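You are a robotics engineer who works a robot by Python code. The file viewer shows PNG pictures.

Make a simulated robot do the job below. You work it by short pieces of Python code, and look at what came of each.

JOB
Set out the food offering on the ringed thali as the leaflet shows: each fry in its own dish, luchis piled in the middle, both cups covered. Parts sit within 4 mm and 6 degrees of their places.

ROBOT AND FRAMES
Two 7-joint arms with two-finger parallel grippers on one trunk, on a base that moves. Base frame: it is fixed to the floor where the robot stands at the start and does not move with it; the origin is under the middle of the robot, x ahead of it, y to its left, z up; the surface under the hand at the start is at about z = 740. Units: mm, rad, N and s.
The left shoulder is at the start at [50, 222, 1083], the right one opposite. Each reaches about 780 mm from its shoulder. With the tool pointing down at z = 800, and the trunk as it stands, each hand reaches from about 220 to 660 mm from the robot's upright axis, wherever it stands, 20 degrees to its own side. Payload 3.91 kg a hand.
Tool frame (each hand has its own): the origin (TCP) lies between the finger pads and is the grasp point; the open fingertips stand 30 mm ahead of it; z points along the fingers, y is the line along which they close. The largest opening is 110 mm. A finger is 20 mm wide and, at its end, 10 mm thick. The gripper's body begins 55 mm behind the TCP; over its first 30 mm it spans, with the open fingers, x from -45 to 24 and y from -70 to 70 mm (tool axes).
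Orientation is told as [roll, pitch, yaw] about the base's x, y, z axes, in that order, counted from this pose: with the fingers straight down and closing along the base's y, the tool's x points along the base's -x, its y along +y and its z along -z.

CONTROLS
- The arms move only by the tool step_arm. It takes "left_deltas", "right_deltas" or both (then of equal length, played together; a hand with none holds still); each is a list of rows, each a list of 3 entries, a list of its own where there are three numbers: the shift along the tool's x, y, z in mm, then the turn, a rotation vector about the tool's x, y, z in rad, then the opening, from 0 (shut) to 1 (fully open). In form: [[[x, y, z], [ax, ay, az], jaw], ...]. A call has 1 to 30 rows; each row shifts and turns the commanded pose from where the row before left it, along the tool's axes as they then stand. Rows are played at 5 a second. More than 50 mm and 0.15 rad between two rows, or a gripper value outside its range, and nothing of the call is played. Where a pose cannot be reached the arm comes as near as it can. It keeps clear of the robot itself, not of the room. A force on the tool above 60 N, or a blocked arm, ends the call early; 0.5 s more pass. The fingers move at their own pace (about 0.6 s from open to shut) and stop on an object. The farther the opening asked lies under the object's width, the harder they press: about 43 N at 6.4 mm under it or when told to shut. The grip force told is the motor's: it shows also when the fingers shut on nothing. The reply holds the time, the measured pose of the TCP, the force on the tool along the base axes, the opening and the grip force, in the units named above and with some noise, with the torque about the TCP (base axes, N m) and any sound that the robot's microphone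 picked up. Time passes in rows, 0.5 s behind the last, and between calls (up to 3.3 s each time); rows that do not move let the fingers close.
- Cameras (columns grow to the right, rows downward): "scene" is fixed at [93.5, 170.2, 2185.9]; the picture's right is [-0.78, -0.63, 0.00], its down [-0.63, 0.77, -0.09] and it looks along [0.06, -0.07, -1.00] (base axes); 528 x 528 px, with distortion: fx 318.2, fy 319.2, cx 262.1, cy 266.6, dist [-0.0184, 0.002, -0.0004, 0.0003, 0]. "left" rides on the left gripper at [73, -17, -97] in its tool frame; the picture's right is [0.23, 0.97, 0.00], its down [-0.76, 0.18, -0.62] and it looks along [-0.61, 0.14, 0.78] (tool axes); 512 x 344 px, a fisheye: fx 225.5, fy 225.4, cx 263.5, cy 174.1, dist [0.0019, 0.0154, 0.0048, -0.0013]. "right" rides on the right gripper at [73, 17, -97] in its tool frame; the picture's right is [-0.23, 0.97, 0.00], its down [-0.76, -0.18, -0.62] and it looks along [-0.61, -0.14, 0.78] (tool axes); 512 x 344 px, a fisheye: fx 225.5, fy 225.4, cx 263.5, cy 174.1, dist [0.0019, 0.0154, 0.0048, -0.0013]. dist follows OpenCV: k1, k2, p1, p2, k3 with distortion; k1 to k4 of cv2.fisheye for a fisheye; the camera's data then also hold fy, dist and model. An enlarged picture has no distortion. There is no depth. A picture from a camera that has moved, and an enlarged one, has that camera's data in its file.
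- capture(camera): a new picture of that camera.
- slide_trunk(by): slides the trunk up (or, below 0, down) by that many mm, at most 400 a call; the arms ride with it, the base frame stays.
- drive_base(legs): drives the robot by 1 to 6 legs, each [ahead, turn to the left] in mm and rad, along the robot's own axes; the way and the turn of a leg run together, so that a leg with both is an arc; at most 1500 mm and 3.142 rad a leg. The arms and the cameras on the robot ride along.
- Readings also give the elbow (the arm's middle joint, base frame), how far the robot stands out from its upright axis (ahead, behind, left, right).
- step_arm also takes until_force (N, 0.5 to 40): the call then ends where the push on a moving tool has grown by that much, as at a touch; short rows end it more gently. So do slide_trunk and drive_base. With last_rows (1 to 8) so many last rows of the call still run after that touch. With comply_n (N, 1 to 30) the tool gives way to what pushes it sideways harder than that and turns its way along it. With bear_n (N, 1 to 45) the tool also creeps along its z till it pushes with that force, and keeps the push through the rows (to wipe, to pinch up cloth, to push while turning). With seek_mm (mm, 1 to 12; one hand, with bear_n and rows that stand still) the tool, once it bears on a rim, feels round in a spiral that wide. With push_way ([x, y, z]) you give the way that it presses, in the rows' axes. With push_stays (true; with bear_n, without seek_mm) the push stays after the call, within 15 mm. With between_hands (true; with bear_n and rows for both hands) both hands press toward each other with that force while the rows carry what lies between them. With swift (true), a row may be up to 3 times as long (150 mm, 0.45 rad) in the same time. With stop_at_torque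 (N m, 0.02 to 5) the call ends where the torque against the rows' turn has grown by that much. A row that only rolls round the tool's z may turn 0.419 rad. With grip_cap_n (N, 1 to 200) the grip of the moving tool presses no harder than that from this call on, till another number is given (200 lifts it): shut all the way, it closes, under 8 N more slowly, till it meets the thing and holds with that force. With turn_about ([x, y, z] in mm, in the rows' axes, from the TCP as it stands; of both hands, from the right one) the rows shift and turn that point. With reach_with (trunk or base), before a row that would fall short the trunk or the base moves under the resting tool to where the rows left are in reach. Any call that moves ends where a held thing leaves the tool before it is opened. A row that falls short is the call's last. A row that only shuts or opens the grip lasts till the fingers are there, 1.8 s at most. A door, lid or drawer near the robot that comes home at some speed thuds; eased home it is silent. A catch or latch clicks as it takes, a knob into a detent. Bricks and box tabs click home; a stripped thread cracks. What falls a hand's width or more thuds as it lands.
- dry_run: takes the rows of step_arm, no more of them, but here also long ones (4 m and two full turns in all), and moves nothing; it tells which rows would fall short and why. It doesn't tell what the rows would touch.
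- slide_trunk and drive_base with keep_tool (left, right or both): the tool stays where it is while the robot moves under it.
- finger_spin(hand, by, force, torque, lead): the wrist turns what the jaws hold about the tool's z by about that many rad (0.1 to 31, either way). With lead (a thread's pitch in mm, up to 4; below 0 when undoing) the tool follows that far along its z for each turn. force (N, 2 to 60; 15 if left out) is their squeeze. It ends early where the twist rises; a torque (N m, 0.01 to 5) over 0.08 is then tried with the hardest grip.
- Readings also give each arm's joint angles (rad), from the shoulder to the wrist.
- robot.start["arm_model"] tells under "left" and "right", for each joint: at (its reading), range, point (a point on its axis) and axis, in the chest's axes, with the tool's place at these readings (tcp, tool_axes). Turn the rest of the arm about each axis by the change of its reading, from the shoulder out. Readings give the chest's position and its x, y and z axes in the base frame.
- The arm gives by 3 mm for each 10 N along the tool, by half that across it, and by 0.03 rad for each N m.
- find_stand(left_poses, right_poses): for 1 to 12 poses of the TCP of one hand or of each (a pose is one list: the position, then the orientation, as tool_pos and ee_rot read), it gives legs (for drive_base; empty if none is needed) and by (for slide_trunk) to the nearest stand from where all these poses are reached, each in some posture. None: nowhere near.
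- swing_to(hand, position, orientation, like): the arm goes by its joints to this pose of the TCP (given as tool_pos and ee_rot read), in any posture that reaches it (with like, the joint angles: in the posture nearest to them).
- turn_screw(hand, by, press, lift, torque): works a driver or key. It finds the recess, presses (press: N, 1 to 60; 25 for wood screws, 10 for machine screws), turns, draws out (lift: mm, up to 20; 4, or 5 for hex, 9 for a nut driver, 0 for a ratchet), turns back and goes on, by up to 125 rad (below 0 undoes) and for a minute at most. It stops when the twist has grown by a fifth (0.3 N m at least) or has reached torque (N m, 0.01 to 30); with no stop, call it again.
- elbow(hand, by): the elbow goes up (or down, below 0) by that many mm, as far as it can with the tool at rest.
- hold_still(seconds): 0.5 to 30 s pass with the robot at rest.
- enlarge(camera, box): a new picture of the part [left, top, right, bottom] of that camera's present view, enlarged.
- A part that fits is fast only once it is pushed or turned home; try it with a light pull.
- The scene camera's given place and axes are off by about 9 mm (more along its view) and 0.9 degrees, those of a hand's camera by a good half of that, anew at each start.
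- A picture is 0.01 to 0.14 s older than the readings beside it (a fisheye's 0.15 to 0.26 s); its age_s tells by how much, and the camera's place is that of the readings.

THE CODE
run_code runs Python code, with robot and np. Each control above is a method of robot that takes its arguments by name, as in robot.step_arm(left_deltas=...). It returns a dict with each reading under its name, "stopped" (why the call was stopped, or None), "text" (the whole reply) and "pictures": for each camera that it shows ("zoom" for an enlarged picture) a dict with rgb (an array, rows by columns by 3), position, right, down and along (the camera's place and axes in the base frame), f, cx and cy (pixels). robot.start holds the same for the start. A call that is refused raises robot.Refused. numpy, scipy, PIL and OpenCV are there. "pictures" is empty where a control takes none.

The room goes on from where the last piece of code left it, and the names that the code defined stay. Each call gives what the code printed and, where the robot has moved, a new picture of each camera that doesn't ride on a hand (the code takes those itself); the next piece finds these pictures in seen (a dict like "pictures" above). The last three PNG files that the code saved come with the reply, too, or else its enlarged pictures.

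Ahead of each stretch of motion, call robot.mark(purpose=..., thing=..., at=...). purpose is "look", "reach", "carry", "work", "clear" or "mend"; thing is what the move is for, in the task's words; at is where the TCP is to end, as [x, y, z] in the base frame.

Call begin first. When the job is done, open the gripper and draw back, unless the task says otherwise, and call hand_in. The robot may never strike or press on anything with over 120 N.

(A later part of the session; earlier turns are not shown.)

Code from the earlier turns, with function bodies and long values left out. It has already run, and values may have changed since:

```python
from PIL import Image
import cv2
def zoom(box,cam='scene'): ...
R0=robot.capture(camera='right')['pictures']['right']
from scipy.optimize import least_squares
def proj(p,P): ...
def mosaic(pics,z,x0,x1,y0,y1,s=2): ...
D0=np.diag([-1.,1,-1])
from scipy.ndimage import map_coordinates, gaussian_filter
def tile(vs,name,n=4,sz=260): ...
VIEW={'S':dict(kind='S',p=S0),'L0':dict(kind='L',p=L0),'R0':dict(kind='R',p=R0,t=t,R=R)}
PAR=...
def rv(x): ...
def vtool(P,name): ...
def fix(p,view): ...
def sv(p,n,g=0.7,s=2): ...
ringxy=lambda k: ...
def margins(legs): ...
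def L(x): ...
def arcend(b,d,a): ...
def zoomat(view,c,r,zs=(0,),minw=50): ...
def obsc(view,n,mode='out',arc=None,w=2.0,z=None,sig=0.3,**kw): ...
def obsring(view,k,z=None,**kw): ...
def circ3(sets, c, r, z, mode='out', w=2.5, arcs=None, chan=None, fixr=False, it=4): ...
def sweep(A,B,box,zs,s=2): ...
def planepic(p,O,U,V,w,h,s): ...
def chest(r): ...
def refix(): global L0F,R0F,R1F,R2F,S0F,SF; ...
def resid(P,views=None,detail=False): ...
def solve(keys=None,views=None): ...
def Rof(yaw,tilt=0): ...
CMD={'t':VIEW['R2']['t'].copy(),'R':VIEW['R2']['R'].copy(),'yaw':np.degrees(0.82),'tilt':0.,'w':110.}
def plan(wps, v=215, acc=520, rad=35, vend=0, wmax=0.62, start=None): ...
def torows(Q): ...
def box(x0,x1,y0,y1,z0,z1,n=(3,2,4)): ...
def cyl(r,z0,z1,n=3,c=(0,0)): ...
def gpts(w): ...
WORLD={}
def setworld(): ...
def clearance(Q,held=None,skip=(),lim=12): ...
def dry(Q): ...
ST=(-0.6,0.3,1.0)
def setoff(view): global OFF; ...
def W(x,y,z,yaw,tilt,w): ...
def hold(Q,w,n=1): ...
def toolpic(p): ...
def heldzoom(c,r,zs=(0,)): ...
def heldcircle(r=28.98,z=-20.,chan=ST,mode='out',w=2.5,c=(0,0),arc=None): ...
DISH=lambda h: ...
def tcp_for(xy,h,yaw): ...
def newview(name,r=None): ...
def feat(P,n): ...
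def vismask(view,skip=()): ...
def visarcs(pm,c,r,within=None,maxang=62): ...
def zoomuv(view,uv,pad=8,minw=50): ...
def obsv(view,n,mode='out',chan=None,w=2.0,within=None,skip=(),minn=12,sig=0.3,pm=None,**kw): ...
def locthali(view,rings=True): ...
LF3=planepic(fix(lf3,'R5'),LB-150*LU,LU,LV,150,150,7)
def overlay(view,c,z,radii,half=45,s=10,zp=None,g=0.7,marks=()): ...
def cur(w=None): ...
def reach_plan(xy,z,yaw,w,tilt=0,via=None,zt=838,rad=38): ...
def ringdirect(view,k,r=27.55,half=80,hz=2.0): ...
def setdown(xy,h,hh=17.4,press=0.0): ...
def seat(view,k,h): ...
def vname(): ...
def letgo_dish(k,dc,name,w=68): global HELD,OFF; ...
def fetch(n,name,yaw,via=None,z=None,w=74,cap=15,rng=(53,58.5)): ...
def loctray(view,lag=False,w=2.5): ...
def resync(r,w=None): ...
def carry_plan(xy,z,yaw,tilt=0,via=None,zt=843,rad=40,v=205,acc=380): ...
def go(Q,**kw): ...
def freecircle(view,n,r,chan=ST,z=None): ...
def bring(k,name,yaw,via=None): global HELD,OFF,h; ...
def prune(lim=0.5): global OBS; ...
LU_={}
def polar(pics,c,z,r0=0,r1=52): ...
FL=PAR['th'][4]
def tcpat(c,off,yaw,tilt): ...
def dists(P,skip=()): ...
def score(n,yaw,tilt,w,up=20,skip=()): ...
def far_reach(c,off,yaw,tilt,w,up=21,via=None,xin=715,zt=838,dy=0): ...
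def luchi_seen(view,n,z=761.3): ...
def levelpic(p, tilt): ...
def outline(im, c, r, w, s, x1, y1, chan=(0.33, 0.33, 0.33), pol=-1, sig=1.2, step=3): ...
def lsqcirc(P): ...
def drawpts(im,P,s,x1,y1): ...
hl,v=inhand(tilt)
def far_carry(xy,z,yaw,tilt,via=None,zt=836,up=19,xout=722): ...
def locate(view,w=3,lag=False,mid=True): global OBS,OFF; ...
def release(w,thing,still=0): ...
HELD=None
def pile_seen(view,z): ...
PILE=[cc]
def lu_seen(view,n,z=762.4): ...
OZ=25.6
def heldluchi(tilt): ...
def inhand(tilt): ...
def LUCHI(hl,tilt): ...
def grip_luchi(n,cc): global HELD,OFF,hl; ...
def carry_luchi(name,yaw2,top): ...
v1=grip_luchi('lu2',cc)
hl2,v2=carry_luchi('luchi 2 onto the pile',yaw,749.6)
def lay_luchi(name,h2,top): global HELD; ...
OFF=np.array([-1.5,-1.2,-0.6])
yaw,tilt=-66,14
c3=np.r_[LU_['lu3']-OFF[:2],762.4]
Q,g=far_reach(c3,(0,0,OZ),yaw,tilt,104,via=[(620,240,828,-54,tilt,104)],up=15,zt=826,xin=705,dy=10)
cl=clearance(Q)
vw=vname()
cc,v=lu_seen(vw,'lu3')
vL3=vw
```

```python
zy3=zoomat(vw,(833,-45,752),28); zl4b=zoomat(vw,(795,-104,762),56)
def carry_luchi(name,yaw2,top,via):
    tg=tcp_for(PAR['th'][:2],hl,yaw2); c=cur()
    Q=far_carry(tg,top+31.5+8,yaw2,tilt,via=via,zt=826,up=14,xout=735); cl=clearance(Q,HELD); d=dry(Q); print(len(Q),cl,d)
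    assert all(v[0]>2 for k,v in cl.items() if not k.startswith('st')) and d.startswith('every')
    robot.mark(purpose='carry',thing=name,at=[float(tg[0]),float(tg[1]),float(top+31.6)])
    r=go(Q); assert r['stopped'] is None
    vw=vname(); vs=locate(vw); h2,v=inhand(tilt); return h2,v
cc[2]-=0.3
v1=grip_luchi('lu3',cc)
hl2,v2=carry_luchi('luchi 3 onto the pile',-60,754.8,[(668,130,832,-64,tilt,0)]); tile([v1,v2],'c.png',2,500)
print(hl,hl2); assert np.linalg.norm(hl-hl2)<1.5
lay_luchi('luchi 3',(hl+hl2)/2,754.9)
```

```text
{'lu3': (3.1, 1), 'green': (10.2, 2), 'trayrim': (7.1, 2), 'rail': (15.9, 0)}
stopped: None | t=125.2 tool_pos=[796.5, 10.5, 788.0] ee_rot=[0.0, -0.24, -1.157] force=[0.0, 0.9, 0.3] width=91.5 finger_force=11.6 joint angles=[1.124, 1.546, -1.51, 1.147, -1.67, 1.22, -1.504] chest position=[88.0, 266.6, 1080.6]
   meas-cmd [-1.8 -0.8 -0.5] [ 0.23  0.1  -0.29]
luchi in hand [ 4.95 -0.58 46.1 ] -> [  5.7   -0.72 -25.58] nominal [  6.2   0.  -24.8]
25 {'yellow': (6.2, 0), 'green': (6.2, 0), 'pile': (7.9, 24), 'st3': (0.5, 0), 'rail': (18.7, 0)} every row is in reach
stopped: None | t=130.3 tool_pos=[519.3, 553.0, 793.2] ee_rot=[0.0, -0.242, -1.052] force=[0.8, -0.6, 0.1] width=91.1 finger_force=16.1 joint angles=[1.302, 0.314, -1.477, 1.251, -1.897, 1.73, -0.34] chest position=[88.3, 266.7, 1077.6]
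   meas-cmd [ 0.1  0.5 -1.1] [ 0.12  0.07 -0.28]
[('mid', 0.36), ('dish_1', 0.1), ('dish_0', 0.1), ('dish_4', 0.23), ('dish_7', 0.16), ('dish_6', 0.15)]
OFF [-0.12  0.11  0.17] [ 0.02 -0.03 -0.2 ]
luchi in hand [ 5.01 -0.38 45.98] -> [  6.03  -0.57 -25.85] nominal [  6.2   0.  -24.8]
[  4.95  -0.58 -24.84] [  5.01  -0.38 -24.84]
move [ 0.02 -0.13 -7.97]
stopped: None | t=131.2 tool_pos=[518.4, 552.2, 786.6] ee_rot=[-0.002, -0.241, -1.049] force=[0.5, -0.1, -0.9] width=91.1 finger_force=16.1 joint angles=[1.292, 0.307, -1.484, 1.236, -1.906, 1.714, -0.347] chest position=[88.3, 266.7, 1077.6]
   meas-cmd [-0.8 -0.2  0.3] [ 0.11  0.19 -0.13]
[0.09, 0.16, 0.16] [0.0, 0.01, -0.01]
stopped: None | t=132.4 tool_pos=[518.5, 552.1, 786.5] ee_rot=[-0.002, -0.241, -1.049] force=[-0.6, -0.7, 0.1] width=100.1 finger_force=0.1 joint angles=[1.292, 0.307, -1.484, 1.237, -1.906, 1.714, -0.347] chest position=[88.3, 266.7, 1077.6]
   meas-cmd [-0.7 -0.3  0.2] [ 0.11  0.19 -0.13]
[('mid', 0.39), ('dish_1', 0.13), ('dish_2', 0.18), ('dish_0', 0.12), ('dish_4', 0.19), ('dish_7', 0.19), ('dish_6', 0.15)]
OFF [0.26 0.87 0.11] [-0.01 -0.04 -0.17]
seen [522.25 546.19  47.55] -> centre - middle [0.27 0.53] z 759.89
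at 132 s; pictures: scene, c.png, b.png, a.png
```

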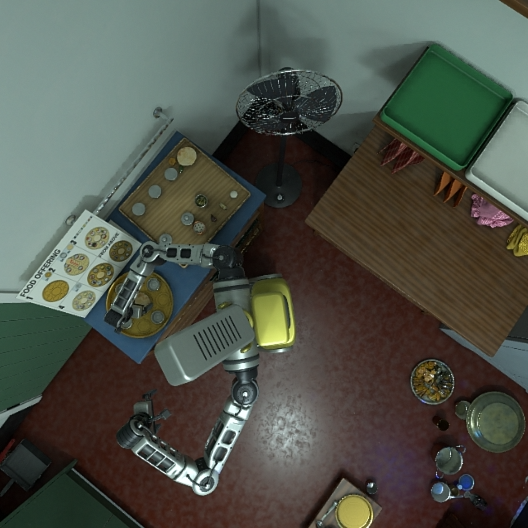

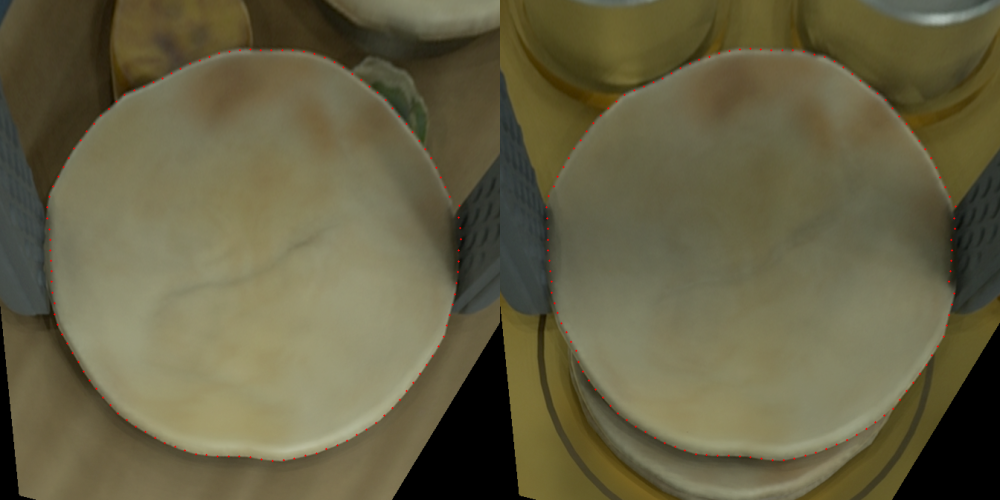

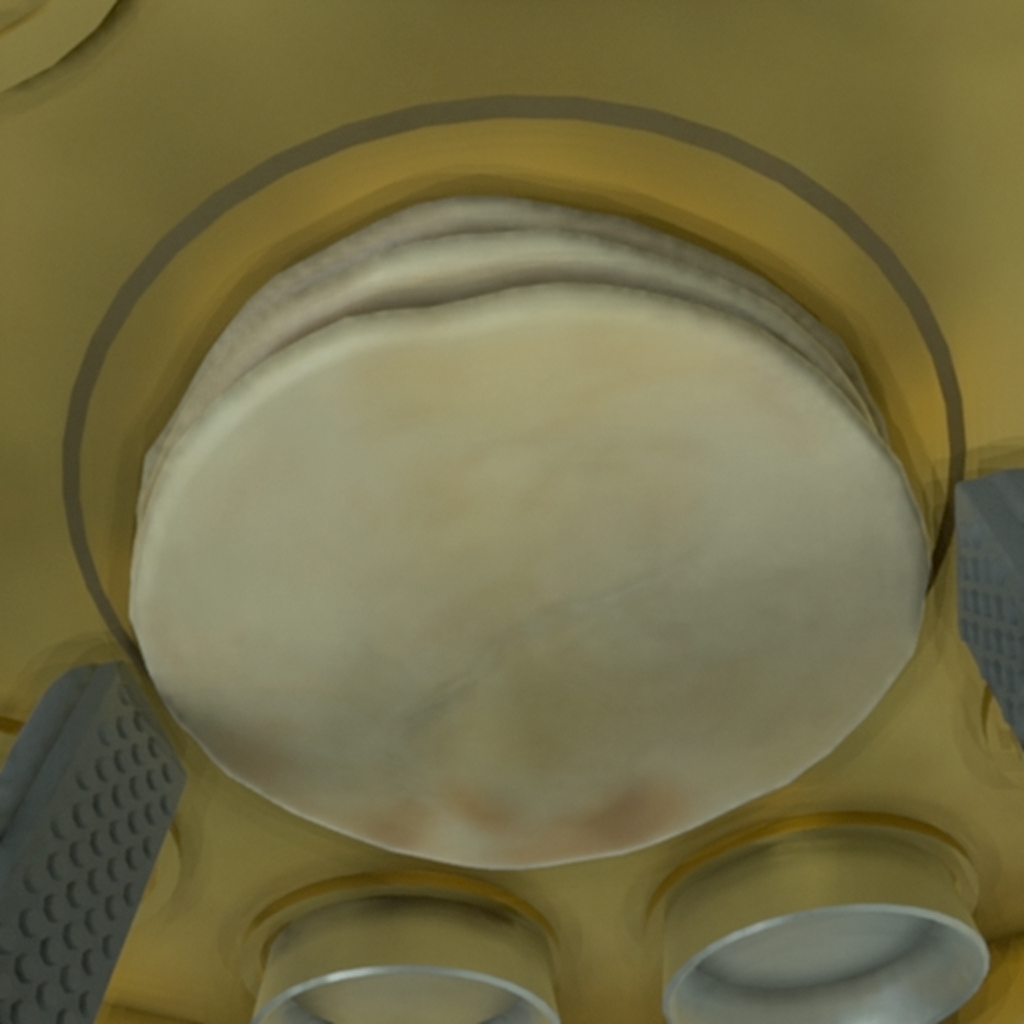

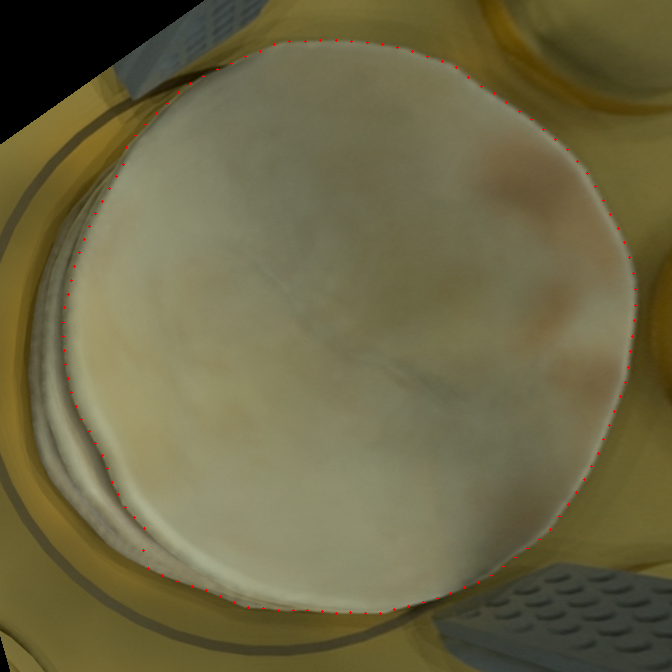

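```python
def leaf_norm(LF):
    g=LF.astype(float).mean(2); init={0:(521,360),1:(349,430),2:(277,602),3:(349,776),4:(523,847),5:(697,778),6:(768,605),7:(695,432)}
    return g,init
g,init=leaf_norm(LF3); src=[]; dst=[]
for k,(u,v) in init.items():
    r0=68.5 if k not in(3,5) else 70.5
    if k in (3,5): continue
    A=np.radians(np.arange(0,360,4)); c=np.array([u,v],float)
    for it in range(3):
        rr=np.arange(r0-5,r0+6,0.25); X=c[0]+np.outer(np.cos(A),rr); Y=c[1]+np.outer(np.sin(A),rr)
        pr=map_coordinates(gaussian_filter(LF3[...,0].astype(float),1),[Y,X],order=1); j=np.gradient(pr,axis=1).argmax(1); i=np.arange(len(A))
        P=np.c_[X[i,j],Y[i,j]]; q=least_squares(lambda q:np.hypot(P[:,0]-q[0],P[:,1]-q[1])-q[2],[*c,r0],loss='soft_l1').x; c=q[:2]
    print(k,q.round(1)); src.append(c); a=k*np.pi/4; dst.append([-103.2*np.sin(a),-103.2*np.cos(a)])
SL=8; H_,_=cv2.findHomography(np.array(src),np.array(dst)*SL+160*SL); print(np.abs(cv2.perspectiveTransform(np.array(src)[None],H_)[0]-(np.array(dst)*SL+160*SL)).max()/SL)
LEAF=cv2.warpPerspective(LF3,H_,(320*SL,320*SL),flags=cv2.INTER_CUBIC); LEAF=np.clip(LEAF*1.9,0,255).astype(np.uint8)
def leafcrop(k,half):
    c=(0,0) if k is None else (-103.2*np.sin(k*np.pi/4),-103.2*np.cos(k*np.pi/4))
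    return cv2.getRectSubPix(LEAF,(2*half*SL+1,)*2,((c[0]+160)*SL,(c[1]+160)*SL))
def rotim(im,deg): return cv2.warpAffine(im,cv2.getRotationMatrix2D(((im.shape[1]-1)/2,(im.shape[0]-1)/2),deg,1),im.shape[1::-1],flags=cv2.INTER_CUBIC)
f=fix(VIEW[vL3]['z'][0],vL3); c=np.array([800.03,5.12]); tex=mosaic([f],762.4,c[0]-52,c[0]+52.1,c[1]-52.1,c[1]+52,8)[:833,:833]
tex=np.clip((tex.astype(float)-70)*2.2,0,255).astype(np.uint8)
a=leafcrop(None,52); out=[a]
for d in (66,76,86):
    b=rotim(tex,d).copy(); m=(a.astype(float).mean(2)<gaussian_filter(a.astype(float).mean(2),8)-18); b[m]=(255,0,0); out.append(b)
tile(out,'a.png',2,560)
tile([leafcrop(k,30) for k in (0,1,2,6,7,4)],'b.png',3,400)
```

```text
0 [521.2 359.4  69.7]
1 [347.9 430.   69.7]
2 [276.4 602.1  69.8]
4 [522.3 848.3  69.9]
6 [767.5 604.9  70. ]
7 [695.  431.7  69.8]
0.016464415083945028
at 132 s; pictures: a.png, b.png
```

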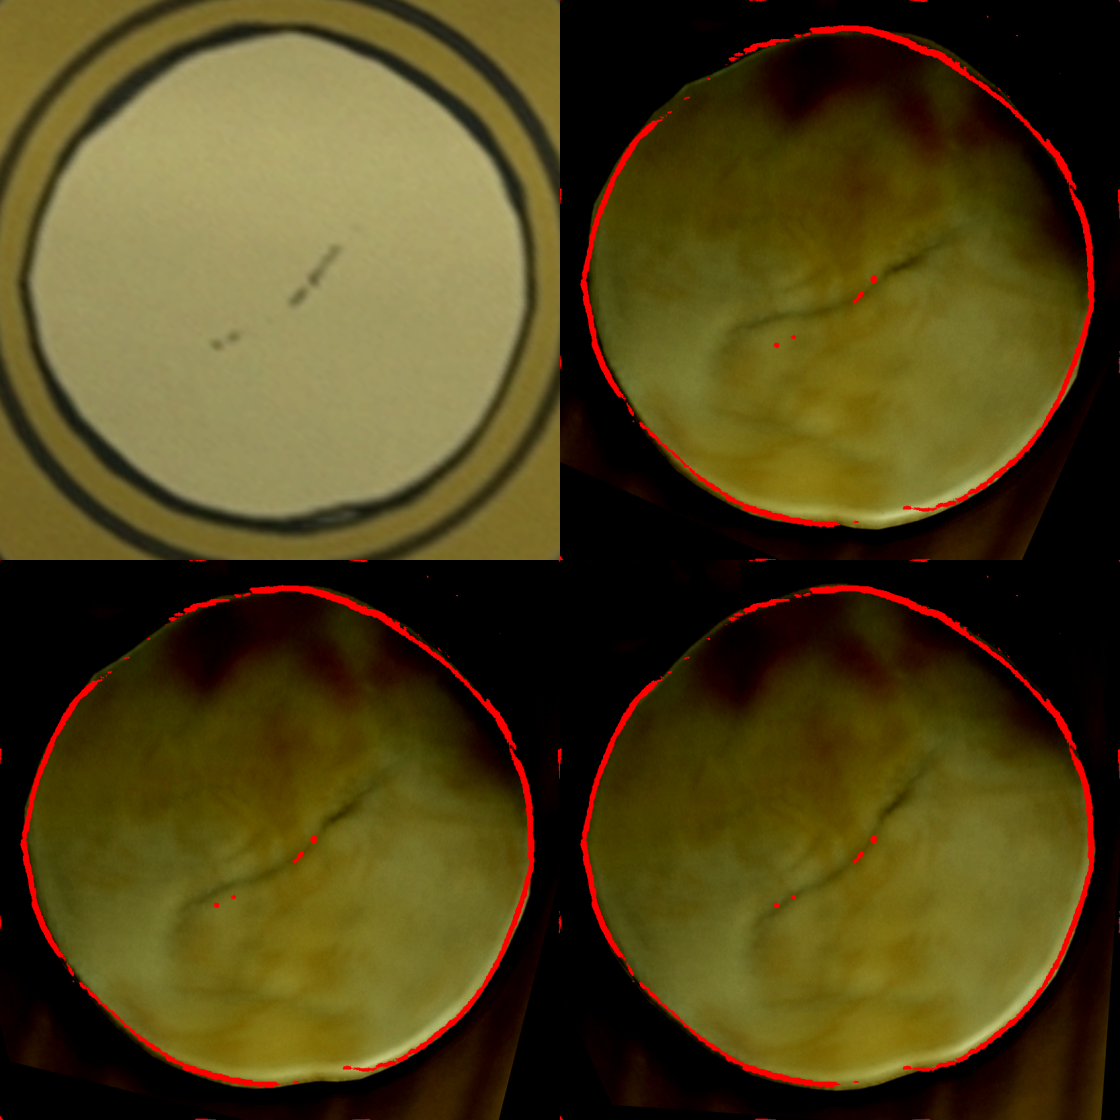

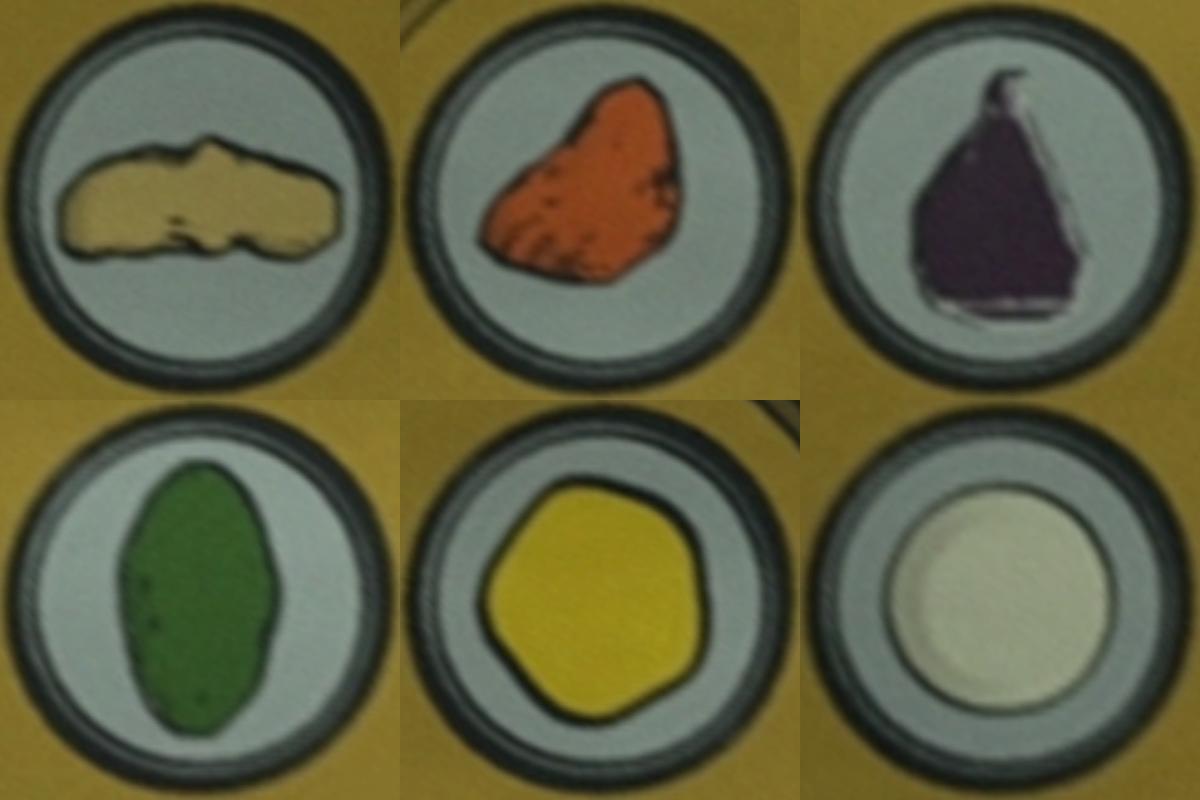

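```python
WORLD['pile']=(*PAR['th'][:2],47.0,762.3)
OFF=np.array([-1.5,-0.8,-0.6]); yaw,tilt=-66,12
c3=np.r_[LU_['lu4']-OFF[:2],762.4]
Q,g=far_reach(c3,(0,0,OZ),yaw,tilt,104,via=[(672,90,832,-64,tilt,104)],up=15,zt=830,xin=735,dy=22)
cl=clearance(Q); print(len(Q),cl,dry(Q),g); assert all(v[0]>1.5 for k,v in cl.items() if k!='floor')
robot.mark(purpose='reach',thing='luchi 4',at=[float(v) for v in g])
r=go(Q); vw=vname(); vs=loctray(vw); cc,v=lu_seen(vw,'lu4'); Image.fromarray(v).save('a.png'); sv(VIEW[vw]['p'],'b.png'); vL4=vw
zy4=zoomat(vw,(833,-45,752),28); zg4=zoomat(vw,(778,-42,752),28)
```

```text
26 {'lu4': (7.5, 21), 'pile': (2.5, 0), 'rail': (19.6, 21)} every row is in reach [794.62 -98.24 787.44]
stopped: None | t=137.7 tool_pos=[790.9, -98.5, 799.9] ee_rot=[-0.002, -0.209, -1.15] force=[-0.4, 0.0, -0.1] width=103.9 finger_force=0.0 joint angles=[1.162, 1.637, -1.644, 0.911, -1.456, 1.145, -1.876] chest position=[87.7, 265.5, 1082.0]
   meas-cmd [-3.7 -0.3 -2.5] [-0.02  0.11  0.09]
[]
OFF [-4.09 -1.11 -1.57] [-0.04  0.04  0.08]
lu4 seen [ 794.51 -104.12   46.39] -> centre [ 794.54 -104.24  762.25] map [ 795.29 -103.9 ]
at 138 s; pictures: scene, a.png, b.png
```

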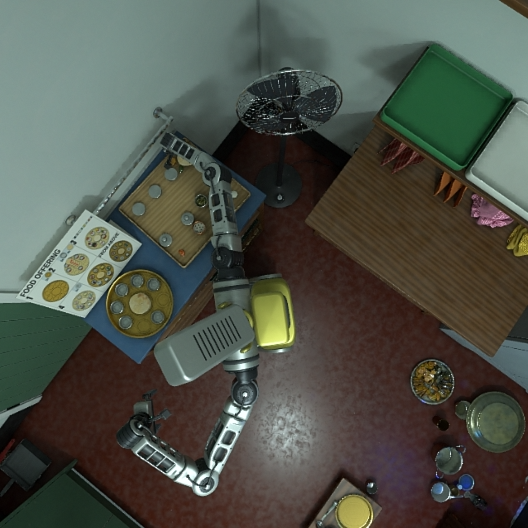

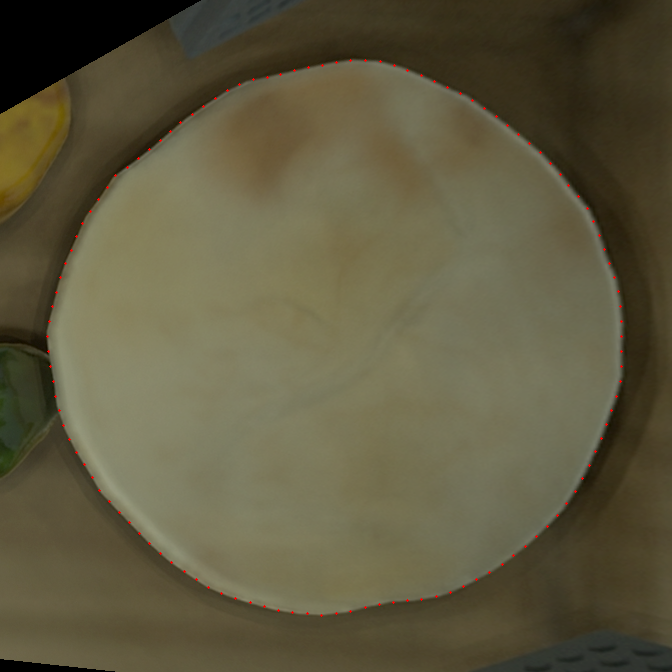

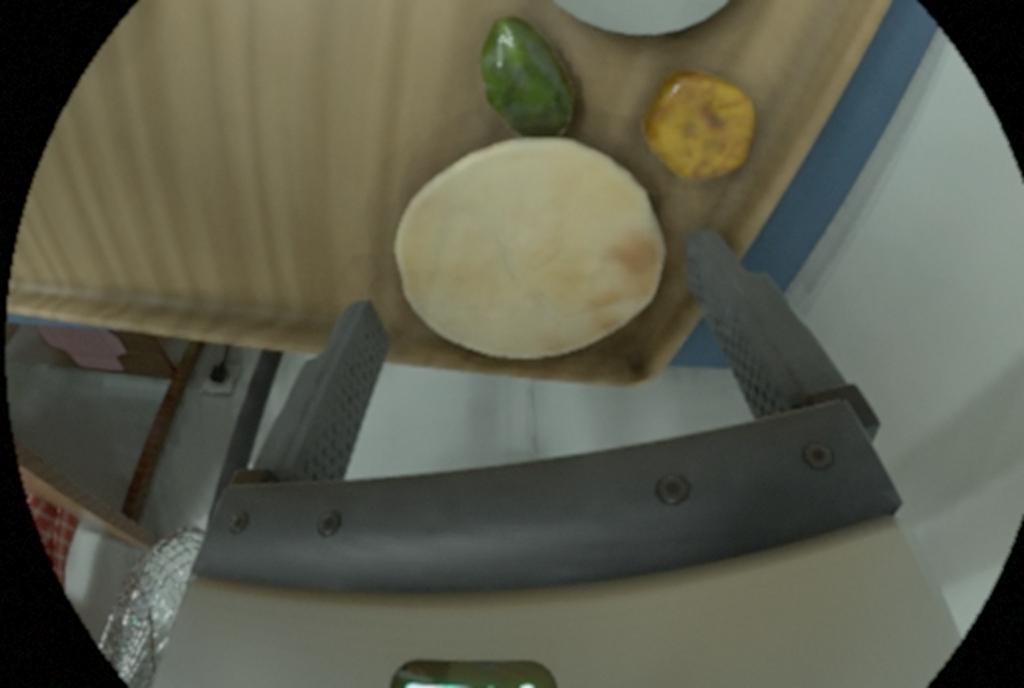

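```python
def grip_luchi(n,cc):
    global HELD,OFF,hl
    g=tcpat(cc,(0,0,OZ),yaw,tilt); Q=plan([W(*g,yaw,tilt,CMD['w'])],v=50,acc=200)
    sv_=CMD['t'].copy(); CMD['t']=sv_+OFF; cl=clearance(Q+np.r_[OFF,0,0,0]); CMD['t']=sv_; print(cl); assert all(v[0]>2 for v in cl.values())
    r=go(hold(hold(Q,CMD['w']),0),grip_cap_n=18); assert r['stopped'] is None and 86<r['right_width']<96
    WORLD['st'+n[2]]=(*WORLD.pop(n)[:2],30,759.5)
    hl,v=inhand(tilt); HELD=LUCHI(hl,tilt); OFF=np.zeros(3); return v
v1=grip_luchi('lu4',cc)
def far_carry(xy,z,yaw,tilt,via=None,zt=836,up=19,xout=722,dy=14,dz=16):
    c=cur(); wp=[(c[0],c[1],c[2]+up,c[3],c[4],0),(xout,c[1]+dy,c[2]+up+dz,c[3],c[4],0)]+(via or [])+[(xy[0],xy[1],max(zt,z+30),yaw,tilt,0),(xy[0],xy[1],z,yaw,tilt,0)]
    return hold(plan(wp,rad=[8,45]+[60]*(len(wp)-4)+[24],v=205,acc=380),0,4)
hl2,v2=carry_luchi('luchi 4 onto the pile',-53,762.3,[(675,70,836,-63,tilt,0)]); tile([v1,v2],'c.png',2,500)
print(hl,hl2); assert np.linalg.norm(hl-hl2)<1.5
lay_luchi('luchi 4',(hl+hl2)/2,762.0)
```

```text
{'lu4': (3.1, 1), 'yellow': (10.8, 2), 'trayrim': (8.5, 2), 'rail': (24.5, 0), 'floor': (11.2, 2)}
stopped: None | t=139.8 tool_pos=[794.5, -98.9, 786.9] ee_rot=[-0.004, -0.21, -1.157] force=[0.0, -0.3, 0.4] width=88.3 finger_force=16.0 joint angles=[1.134, 1.602, -1.672, 0.866, -1.408, 1.108, -1.888] chest position=[87.7, 265.5, 1082.0]
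   meas-cmd [-2.  -0.6 -2. ] [-0.12  0.19 -0.34]
luchi in hand [ 5.67 -0.35 46.46] -> [  5.64  -0.35 -25.01] nominal [  5.3   0.  -25. ]
27 {'yellow': (8.1, 0), 'green': (6.6, 0), 'pile': (8.1, 26), 'st4': (1.0, 0), 'rail': (21.6, 0)} every row is in reach
stopped: None | t=145.3 tool_pos=[518.5, 552.4, 802.0] ee_rot=[0.004, -0.202, -0.93] force=[0.6, 0.3, 0.8] width=88.3 finger_force=16.5 joint angles=[1.304, 0.351, -1.461, 1.318, -1.906, 1.705, -0.438] chest position=[89.6, 265.1, 1080.7]
   meas-cmd [ 0.4 -0.3  0.2] [ 0.48  0.08 -0.24]
[('mid', 0.27), ('dish_1', 0.13), ('dish_2', 0.22), ('dish_4', 0.25), ('dish_7', 0.15), ('dish_6', 0.12)]
OFF [ 0.37 -0.35  0.61] [ 0.42 -0.04 -0.24]
luchi in hand [ 5.54 -0.24 46.35] -> [  5.74  -0.28 -25.25] nominal [  5.3   0.  -25. ]
[  5.67  -0.35 -25.04] [  5.54  -0.24 -25.04]
move [-0.37  0.27 -8.81]
stopped: None | t=146.4 tool_pos=[517.8, 552.0, 793.7] ee_rot=[0.004, -0.202, -0.928] force=[0.7, 0.0, -0.9] width=88.3 finger_force=17.2 joint angles=[1.292, 0.344, -1.47, 1.304, -1.915, 1.688, -0.442] chest position=[89.6, 265.1, 1080.7]
   meas-cmd [ 0.1 -0.9  0.7] [ 0.48  0.08 -0.12]
[0.04, 0.17, -0.23] [0.03, -0.01, 0.03]
stopped: None | t=147.6 tool_pos=[517.9, 552.2, 793.7] ee_rot=[-0.005, -0.203, -0.927] force=[0.6, 0.4, 0.4] width=100.4 finger_force=0.0 joint angles=[1.292, 0.34, -1.468, 1.293, -1.909, 1.691, -0.449] chest position=[89.6, 265.1, 1080.7]
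   meas-cmd [ 0.2 -0.7  0.7] [ 0.13  0.45 -0.17]
[('mid', 0.36), ('dish_1', 0.16), ('dish_2', 0.17), ('dish_0', 0.13), ('dish_4', 0.24), ('dish_7', 0.13), ('dish_6', 0.13)]
OFF [0.73 0.37 0.16] [ 0.09  0.37 -0.23]
seen [521.14 548.08  47.22] -> centre - middle [-0.74  1.6 ] z 766.33
at 148 s; pictures: scene, c.png, b.png, a.png
```

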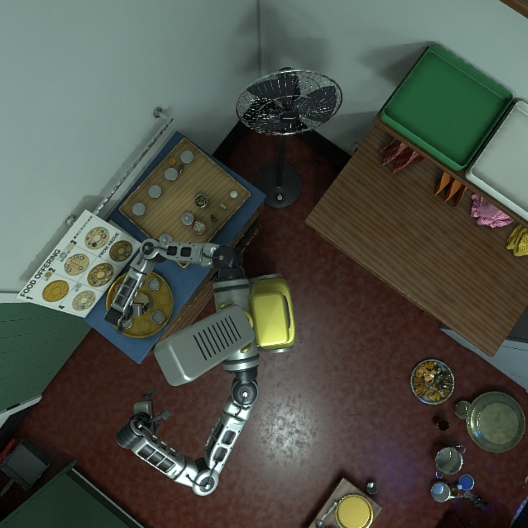

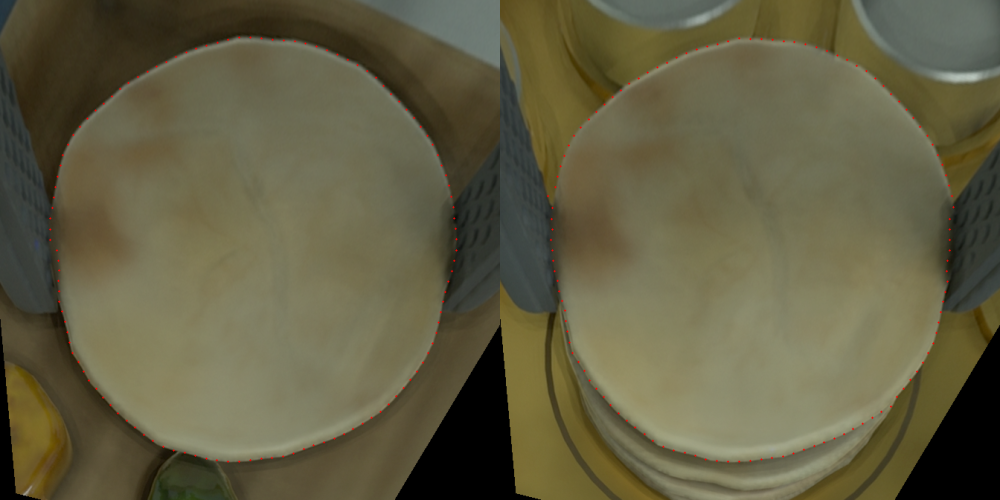

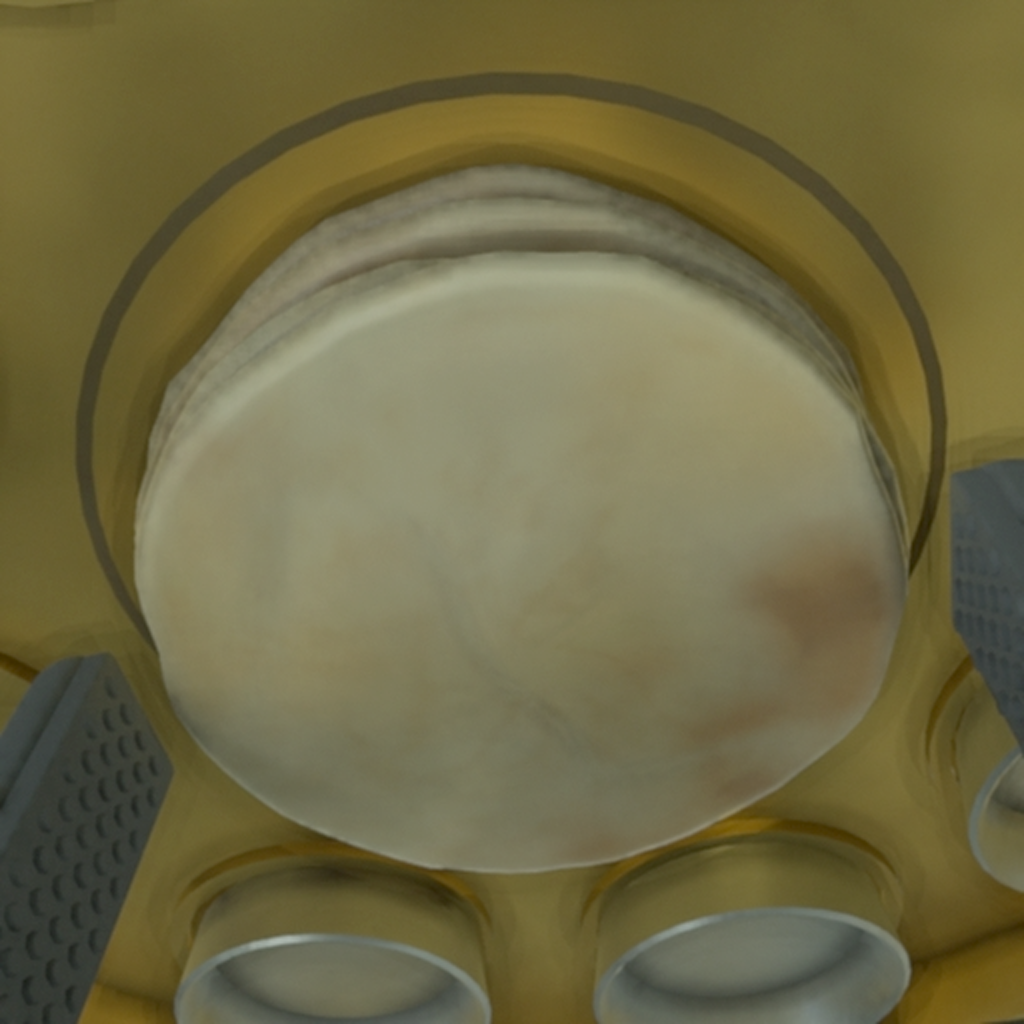

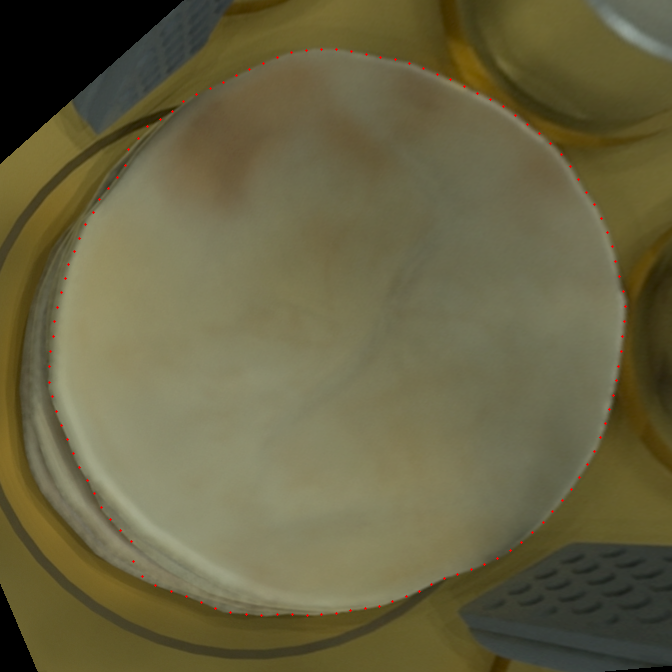

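```python
WORLD['pile']=(*PAR['th'][:2],47.5,768.5); OFF=np.zeros(3)
def fetch2(xy,z,name,yaw,w,via=None,zt=840,cap=30,rng=(52,59),off=(-1,-0.6,-0.8),tilt=0):
    c=cur(); x,y,z_=xy[0]-off[0],xy[1]-off[1],z-off[2]
    wp=[(c[0],c[1],max(zt,c[2]+30),c[3],c[4],c[5])]+(via or [])+[(x,y,zt+4,yaw,tilt,w),(x,y,z_,yaw,tilt,w)]
    Q=plan(wp,rad=[30]+[60]*(len(wp)-3)+[26],acc=450); cl=clearance(Q); print(len(Q),cl); Q=hold(hold(Q,w),0)
    assert all(v[0]>1.9 for v in cl.values()); d=dry(Q); assert d.startswith('every row'),d
    robot.mark(purpose='reach',thing=name,at=[float(xy[0]),float(xy[1]),float(z)])
    r=go(Q,grip_cap_n=cap); assert r['stopped'] is None and rng[0]<r['right_width']<rng[1]
print(PAR['cupS'],PAR['cupC'])
fetch2(PAR['cupS'],795.5,'steel cup',-45,76,via=[(570,300,842,-48,4,86)]); del WORLD['cupS']
h,hb,v,zp=heldcircle(r=PAR['cupS'][3],z=-14); tile([v],'a.png',1,500)
def CUP(h): return np.vstack([cyl(29,-h[2],-h[2],1,(-h[0],h[1])),cyl(26,-h[2]+37,-h[2]+37,1,(-h[0],h[1]))])
HELD=CUP(h); vC=vname(); vs=loctray(vC); sv(VIEW[vC]['p'],'b.png')
zpC=zoomat(vC,(513,45,750),28)
```

```text
[600.13  18.9  780.49  28.82] [529.09 119.21 781.18  28.82]
18 {'cupS': (7.8, 16), 'pile': (2.3, 0)}
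stopped: None | t=152.5 tool_pos=[600.0, 20.6, 794.7] ee_rot=[-0.002, -0.001, -0.791] force=[0.5, -0.3, 0.0] width=55.7 finger_force=28.8 joint angles=[1.138, 2.1, -1.698, 1.983, -1.567, 1.028, -1.665] chest position=[88.1, 267.3, 1081.8]
   meas-cmd [-1.1  1.1 -1.6] [-0.12  0.04 -0.32]
held level [  0.72  -0.12 -14.09] rms 0.18 | free [  0.7   -0.16 -14.06] tilt [-0.  -0.4] rms 0.17 79
[('lid2', 0.09)]
OFF [-1.28  0.22 -1.11] [-0.16  0.07 -0.28]
at 153 s; pictures: scene, a.png, b.png
```

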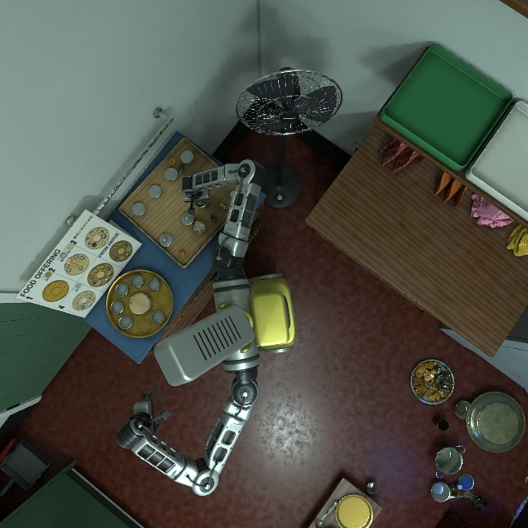

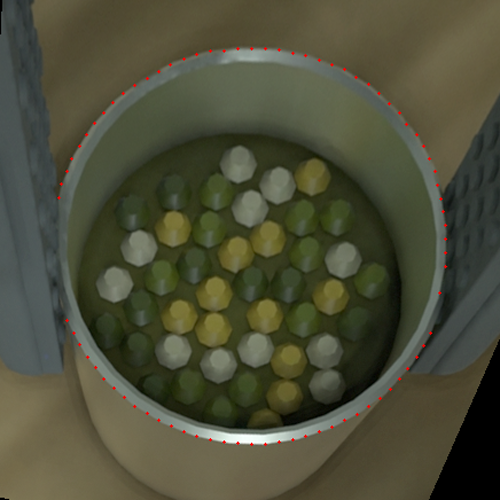

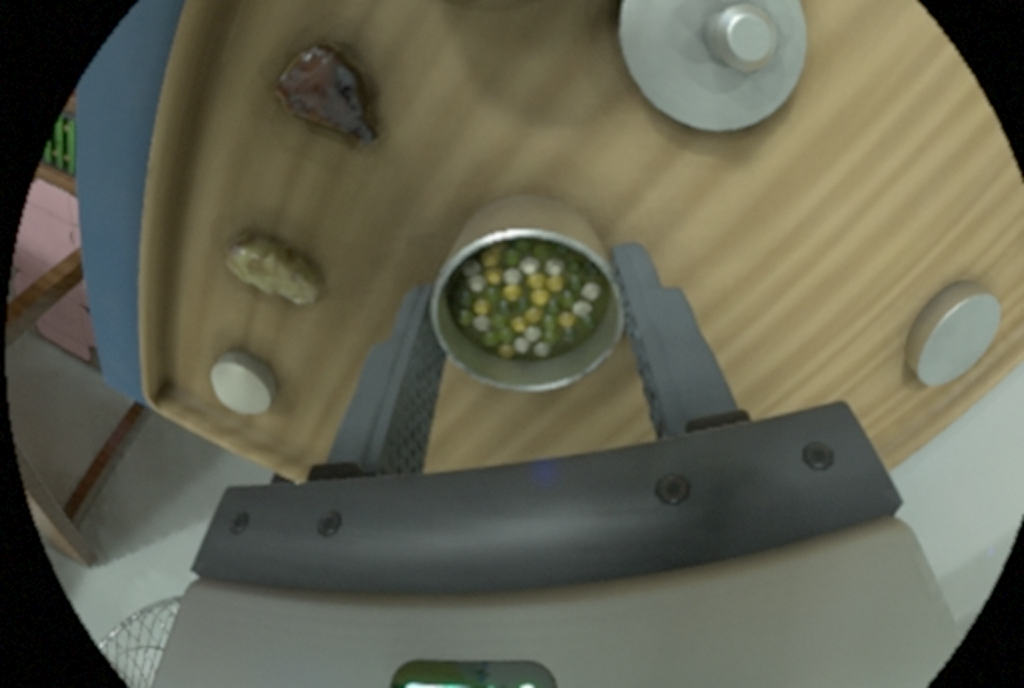

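```python
zbC=zoomat(vC,(512,-28,750),28); OFF=np.zeros(3); HC=PAR['cupS'][2]-744.6
yw=-45; tg=tcp_for(ringxy(3),h,yw)-[0.4,0.4]; zpl=FL+HC-h[2]
Q=hold(carry_plan(tg,zpl+9,yw,zt=854,rad=28,v=190,acc=300),0,3); cl=clearance(Q,HELD); print(len(Q),cl,dry(Q)); assert all(v[0]>5 for k_,v in cl.items() if k_!='floor')
robot.mark(purpose='carry',thing='steel cup to the near-left ring',at=[float(tg[0]),float(tg[1]),float(zpl)])
r=go(Q); assert r['stopped'] is None; print(r.get('right_mean force'))
vw=vname(); vs=locate(vw,mid=True); h,hb,v3,zp=heldcircle(r=PAR['cupS'][3],z=h[2]); c2,v=ringdirect(vw,3,27.45,hz=2.5)
tile(vs[:4]+[v3]+([v] if v is not None else []),'b.png',3,340)
```

```text
28 {'floor': (3.1, 0)} every row is in reach
stopped: None | t=158.2 tool_pos=[443.0, 616.3, 803.6] ee_rot=[0.001, 0.006, -0.791] force=[-0.2, 0.0, -0.9] width=55.5 finger_force=28.3 joint angles=[1.29, 0.19, -1.426, 1.25, -1.861, 1.562, -0.49] chest position=[89.3, 265.2, 1080.0]
   meas-cmd [-0.5 -0.7  0.2] [ 0.28  0.2  -0.32]
[-0.3, 0.0, -1.02]
[('mid', 0.25), ('dish_1', 0.05), ('dish_2', 0.12), ('dish_4', 0.16)]
OFF [-0.66  0.31  0.63] [ 0.28  0.08 -0.3 ]
held level [  0.72  -0.17 -15.58] rms 0.11 | free [  0.71  -0.16 -15.56] tilt [0. 0.] rms 0.11 73
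ring 3 seen-map [-0.1  -0.22] n 32 / 32 rms 0.1
at 158 s; pictures: scene, b.png
```

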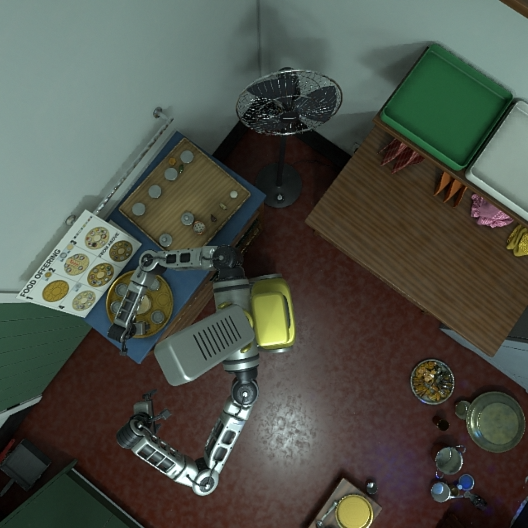

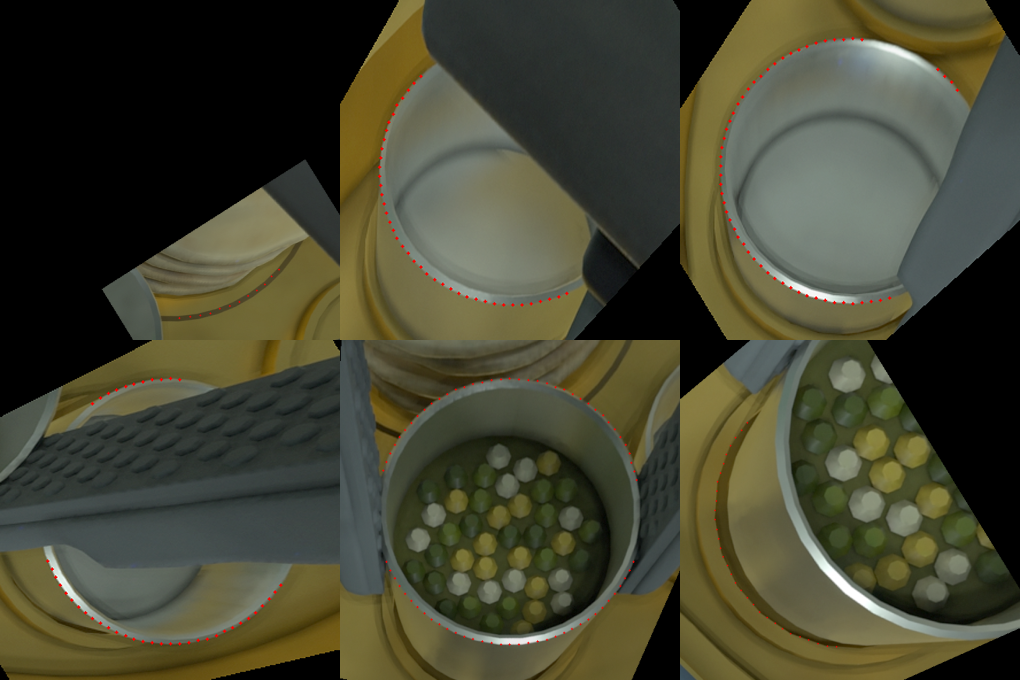

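```python
r=setdown(c2,h,hh=HC,press=0.2)
vw=vname(); locate(vw); h2,hb,v3,zp=heldcircle(r=PAR['cupS'][3],z=h[2]); a,b=vtool(PAR,vw); dc=a+b@D0@h2; print('cup z-floor',dc[2]-FL,HC,'cup - ring',dc[:2]-ringxy(3))
sv(zoomat(vw,np.r_[ringxy(3),755],44),'a.png')
```

```text
move [ 1.   -0.09 -8.35]
stopped: None | t=159.1 tool_pos=[443.5, 616.1, 796.3] ee_rot=[0.001, 0.006, -0.791] force=[-0.5, 0.7, 0.0] width=55.5 finger_force=28.3 joint angles=[1.278, 0.192, -1.433, 1.244, -1.868, 1.548, -0.496] chest position=[89.3, 265.2, 1080.1]
   meas-cmd [-1.  -0.8  1.2] [ 0.28  0.2  -0.32]
   mean force [-0.27, -0.07, 0.38] moment [-0.02, 0.0, -0.01]
[('mid', 0.13), ('dish_1', 0.07), ('dish_2', 0.13), ('dish_4', 0.09)]
OFF [-0.69 -0.39  1.28] [ 0.22  0.11 -0.29]
held level [  0.71  -0.14 -15.51] rms 0.15 | free [  0.83  -0.18 -15.75] tilt [-0.3 -0.1] rms 0.14 75
cup z-floor 36.39822828205138 35.89183906861081 cup - ring [-0.15 -0.83]
at 159 s; pictures: scene, a.png
```

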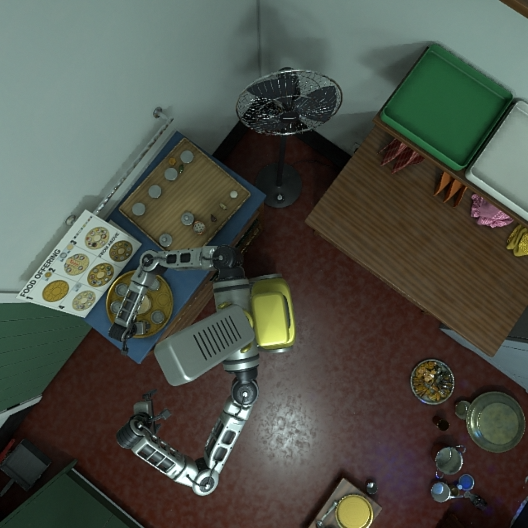

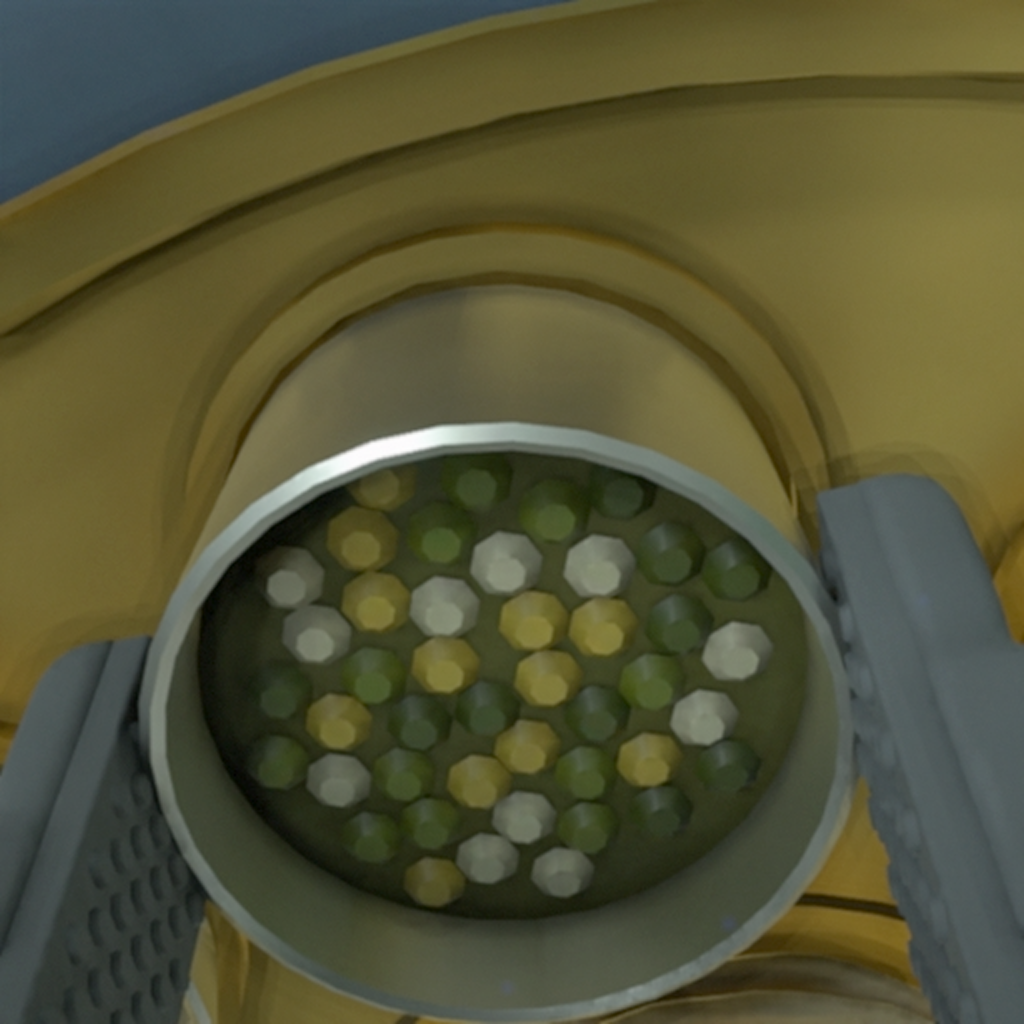

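```python
HELD=None; release(68,'steel cup',0)
PAR['cupS2']=np.r_[dc[:2],FL+HC,PAR['cupS'][3]]
vw=vname(); locate(vw); obsv(vw,'cupS2',chan=ST,w=2); solve(['cupS2'],[vw]); print(PAR['cupS2'],PAR['cupS2'][:2]-ringxy(3)); WORLD['cupS2']=(*PAR['cupS2'][:2],29,781.5)
fetch2(PAR['cupC'],795.0,'copper cup',-45,76,via=[(535,280,843,-45,0,74)]); del WORLD['cupC']
CU=(1,-0.7,-0.1)
h,hb,v,zp=heldcircle(r=28.82,z=-14,chan=CU,arc=[(-70,70),(110,250)],mode='any',w=1.5); tile([v],'a.png',1,600)
HELD=CUP(h); vC2=vname(); vs=loctray(vC2); sv(VIEW[vC2]['p'],'b.png')
```

```text
stopped: None | t=160.0 tool_pos=[444.0, 616.2, 796.2] ee_rot=[0.001, 0.006, -0.791] force=[-0.8, -0.2, 1.2] width=67.5 finger_force=0.0 joint angles=[1.278, 0.19, -1.433, 1.243, -1.868, 1.548, -0.497] chest position=[89.3, 265.2, 1080.0]
   meas-cmd [-0.5 -0.7  1.1] [ 0.28  0.2  -0.32]
[('mid', 0.22), ('dish_2', 0.11), ('dish_4', 0.12)]
OFF [-0.21 -0.27  1.23] [ 0.2   0.16 -0.25]
[438.27 626.   797.65  24.4 ] [-6.04  9.16]
17 {'cupC': (7.8, 15), 'dish_2': (8.2, 0), 'dish_4': (9.5, 0), 'cupS2': (3.0, 0)}
stopped: None | t=164.7 tool_pos=[529.7, 118.4, 796.7] ee_rot=[0.0, 0.0, -0.789] force=[0.4, 0.7, 0.2] width=56.6 finger_force=28.3 joint angles=[1.023, 2.005, -1.592, 2.347, -1.787, 1.044, -1.134] chest position=[89.3, 265.2, 1080.1]
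   meas-cmd [-0.4 -1.4  0.9] [ 0.    0.   -0.21]
held level [  3.39  -0.89 -19.61] rms 0.25 | free [  3.02  -0.76 -18.85] tilt [ 0.8 -0.2] rms 0.24 57
[('lid1', 0.11), ('lid2', 0.1)]
OFF [-0.26 -1.19  0.11] [-0.06 -0.04 -0.28]
at 165 s; pictures: scene, a.png, b.png
```

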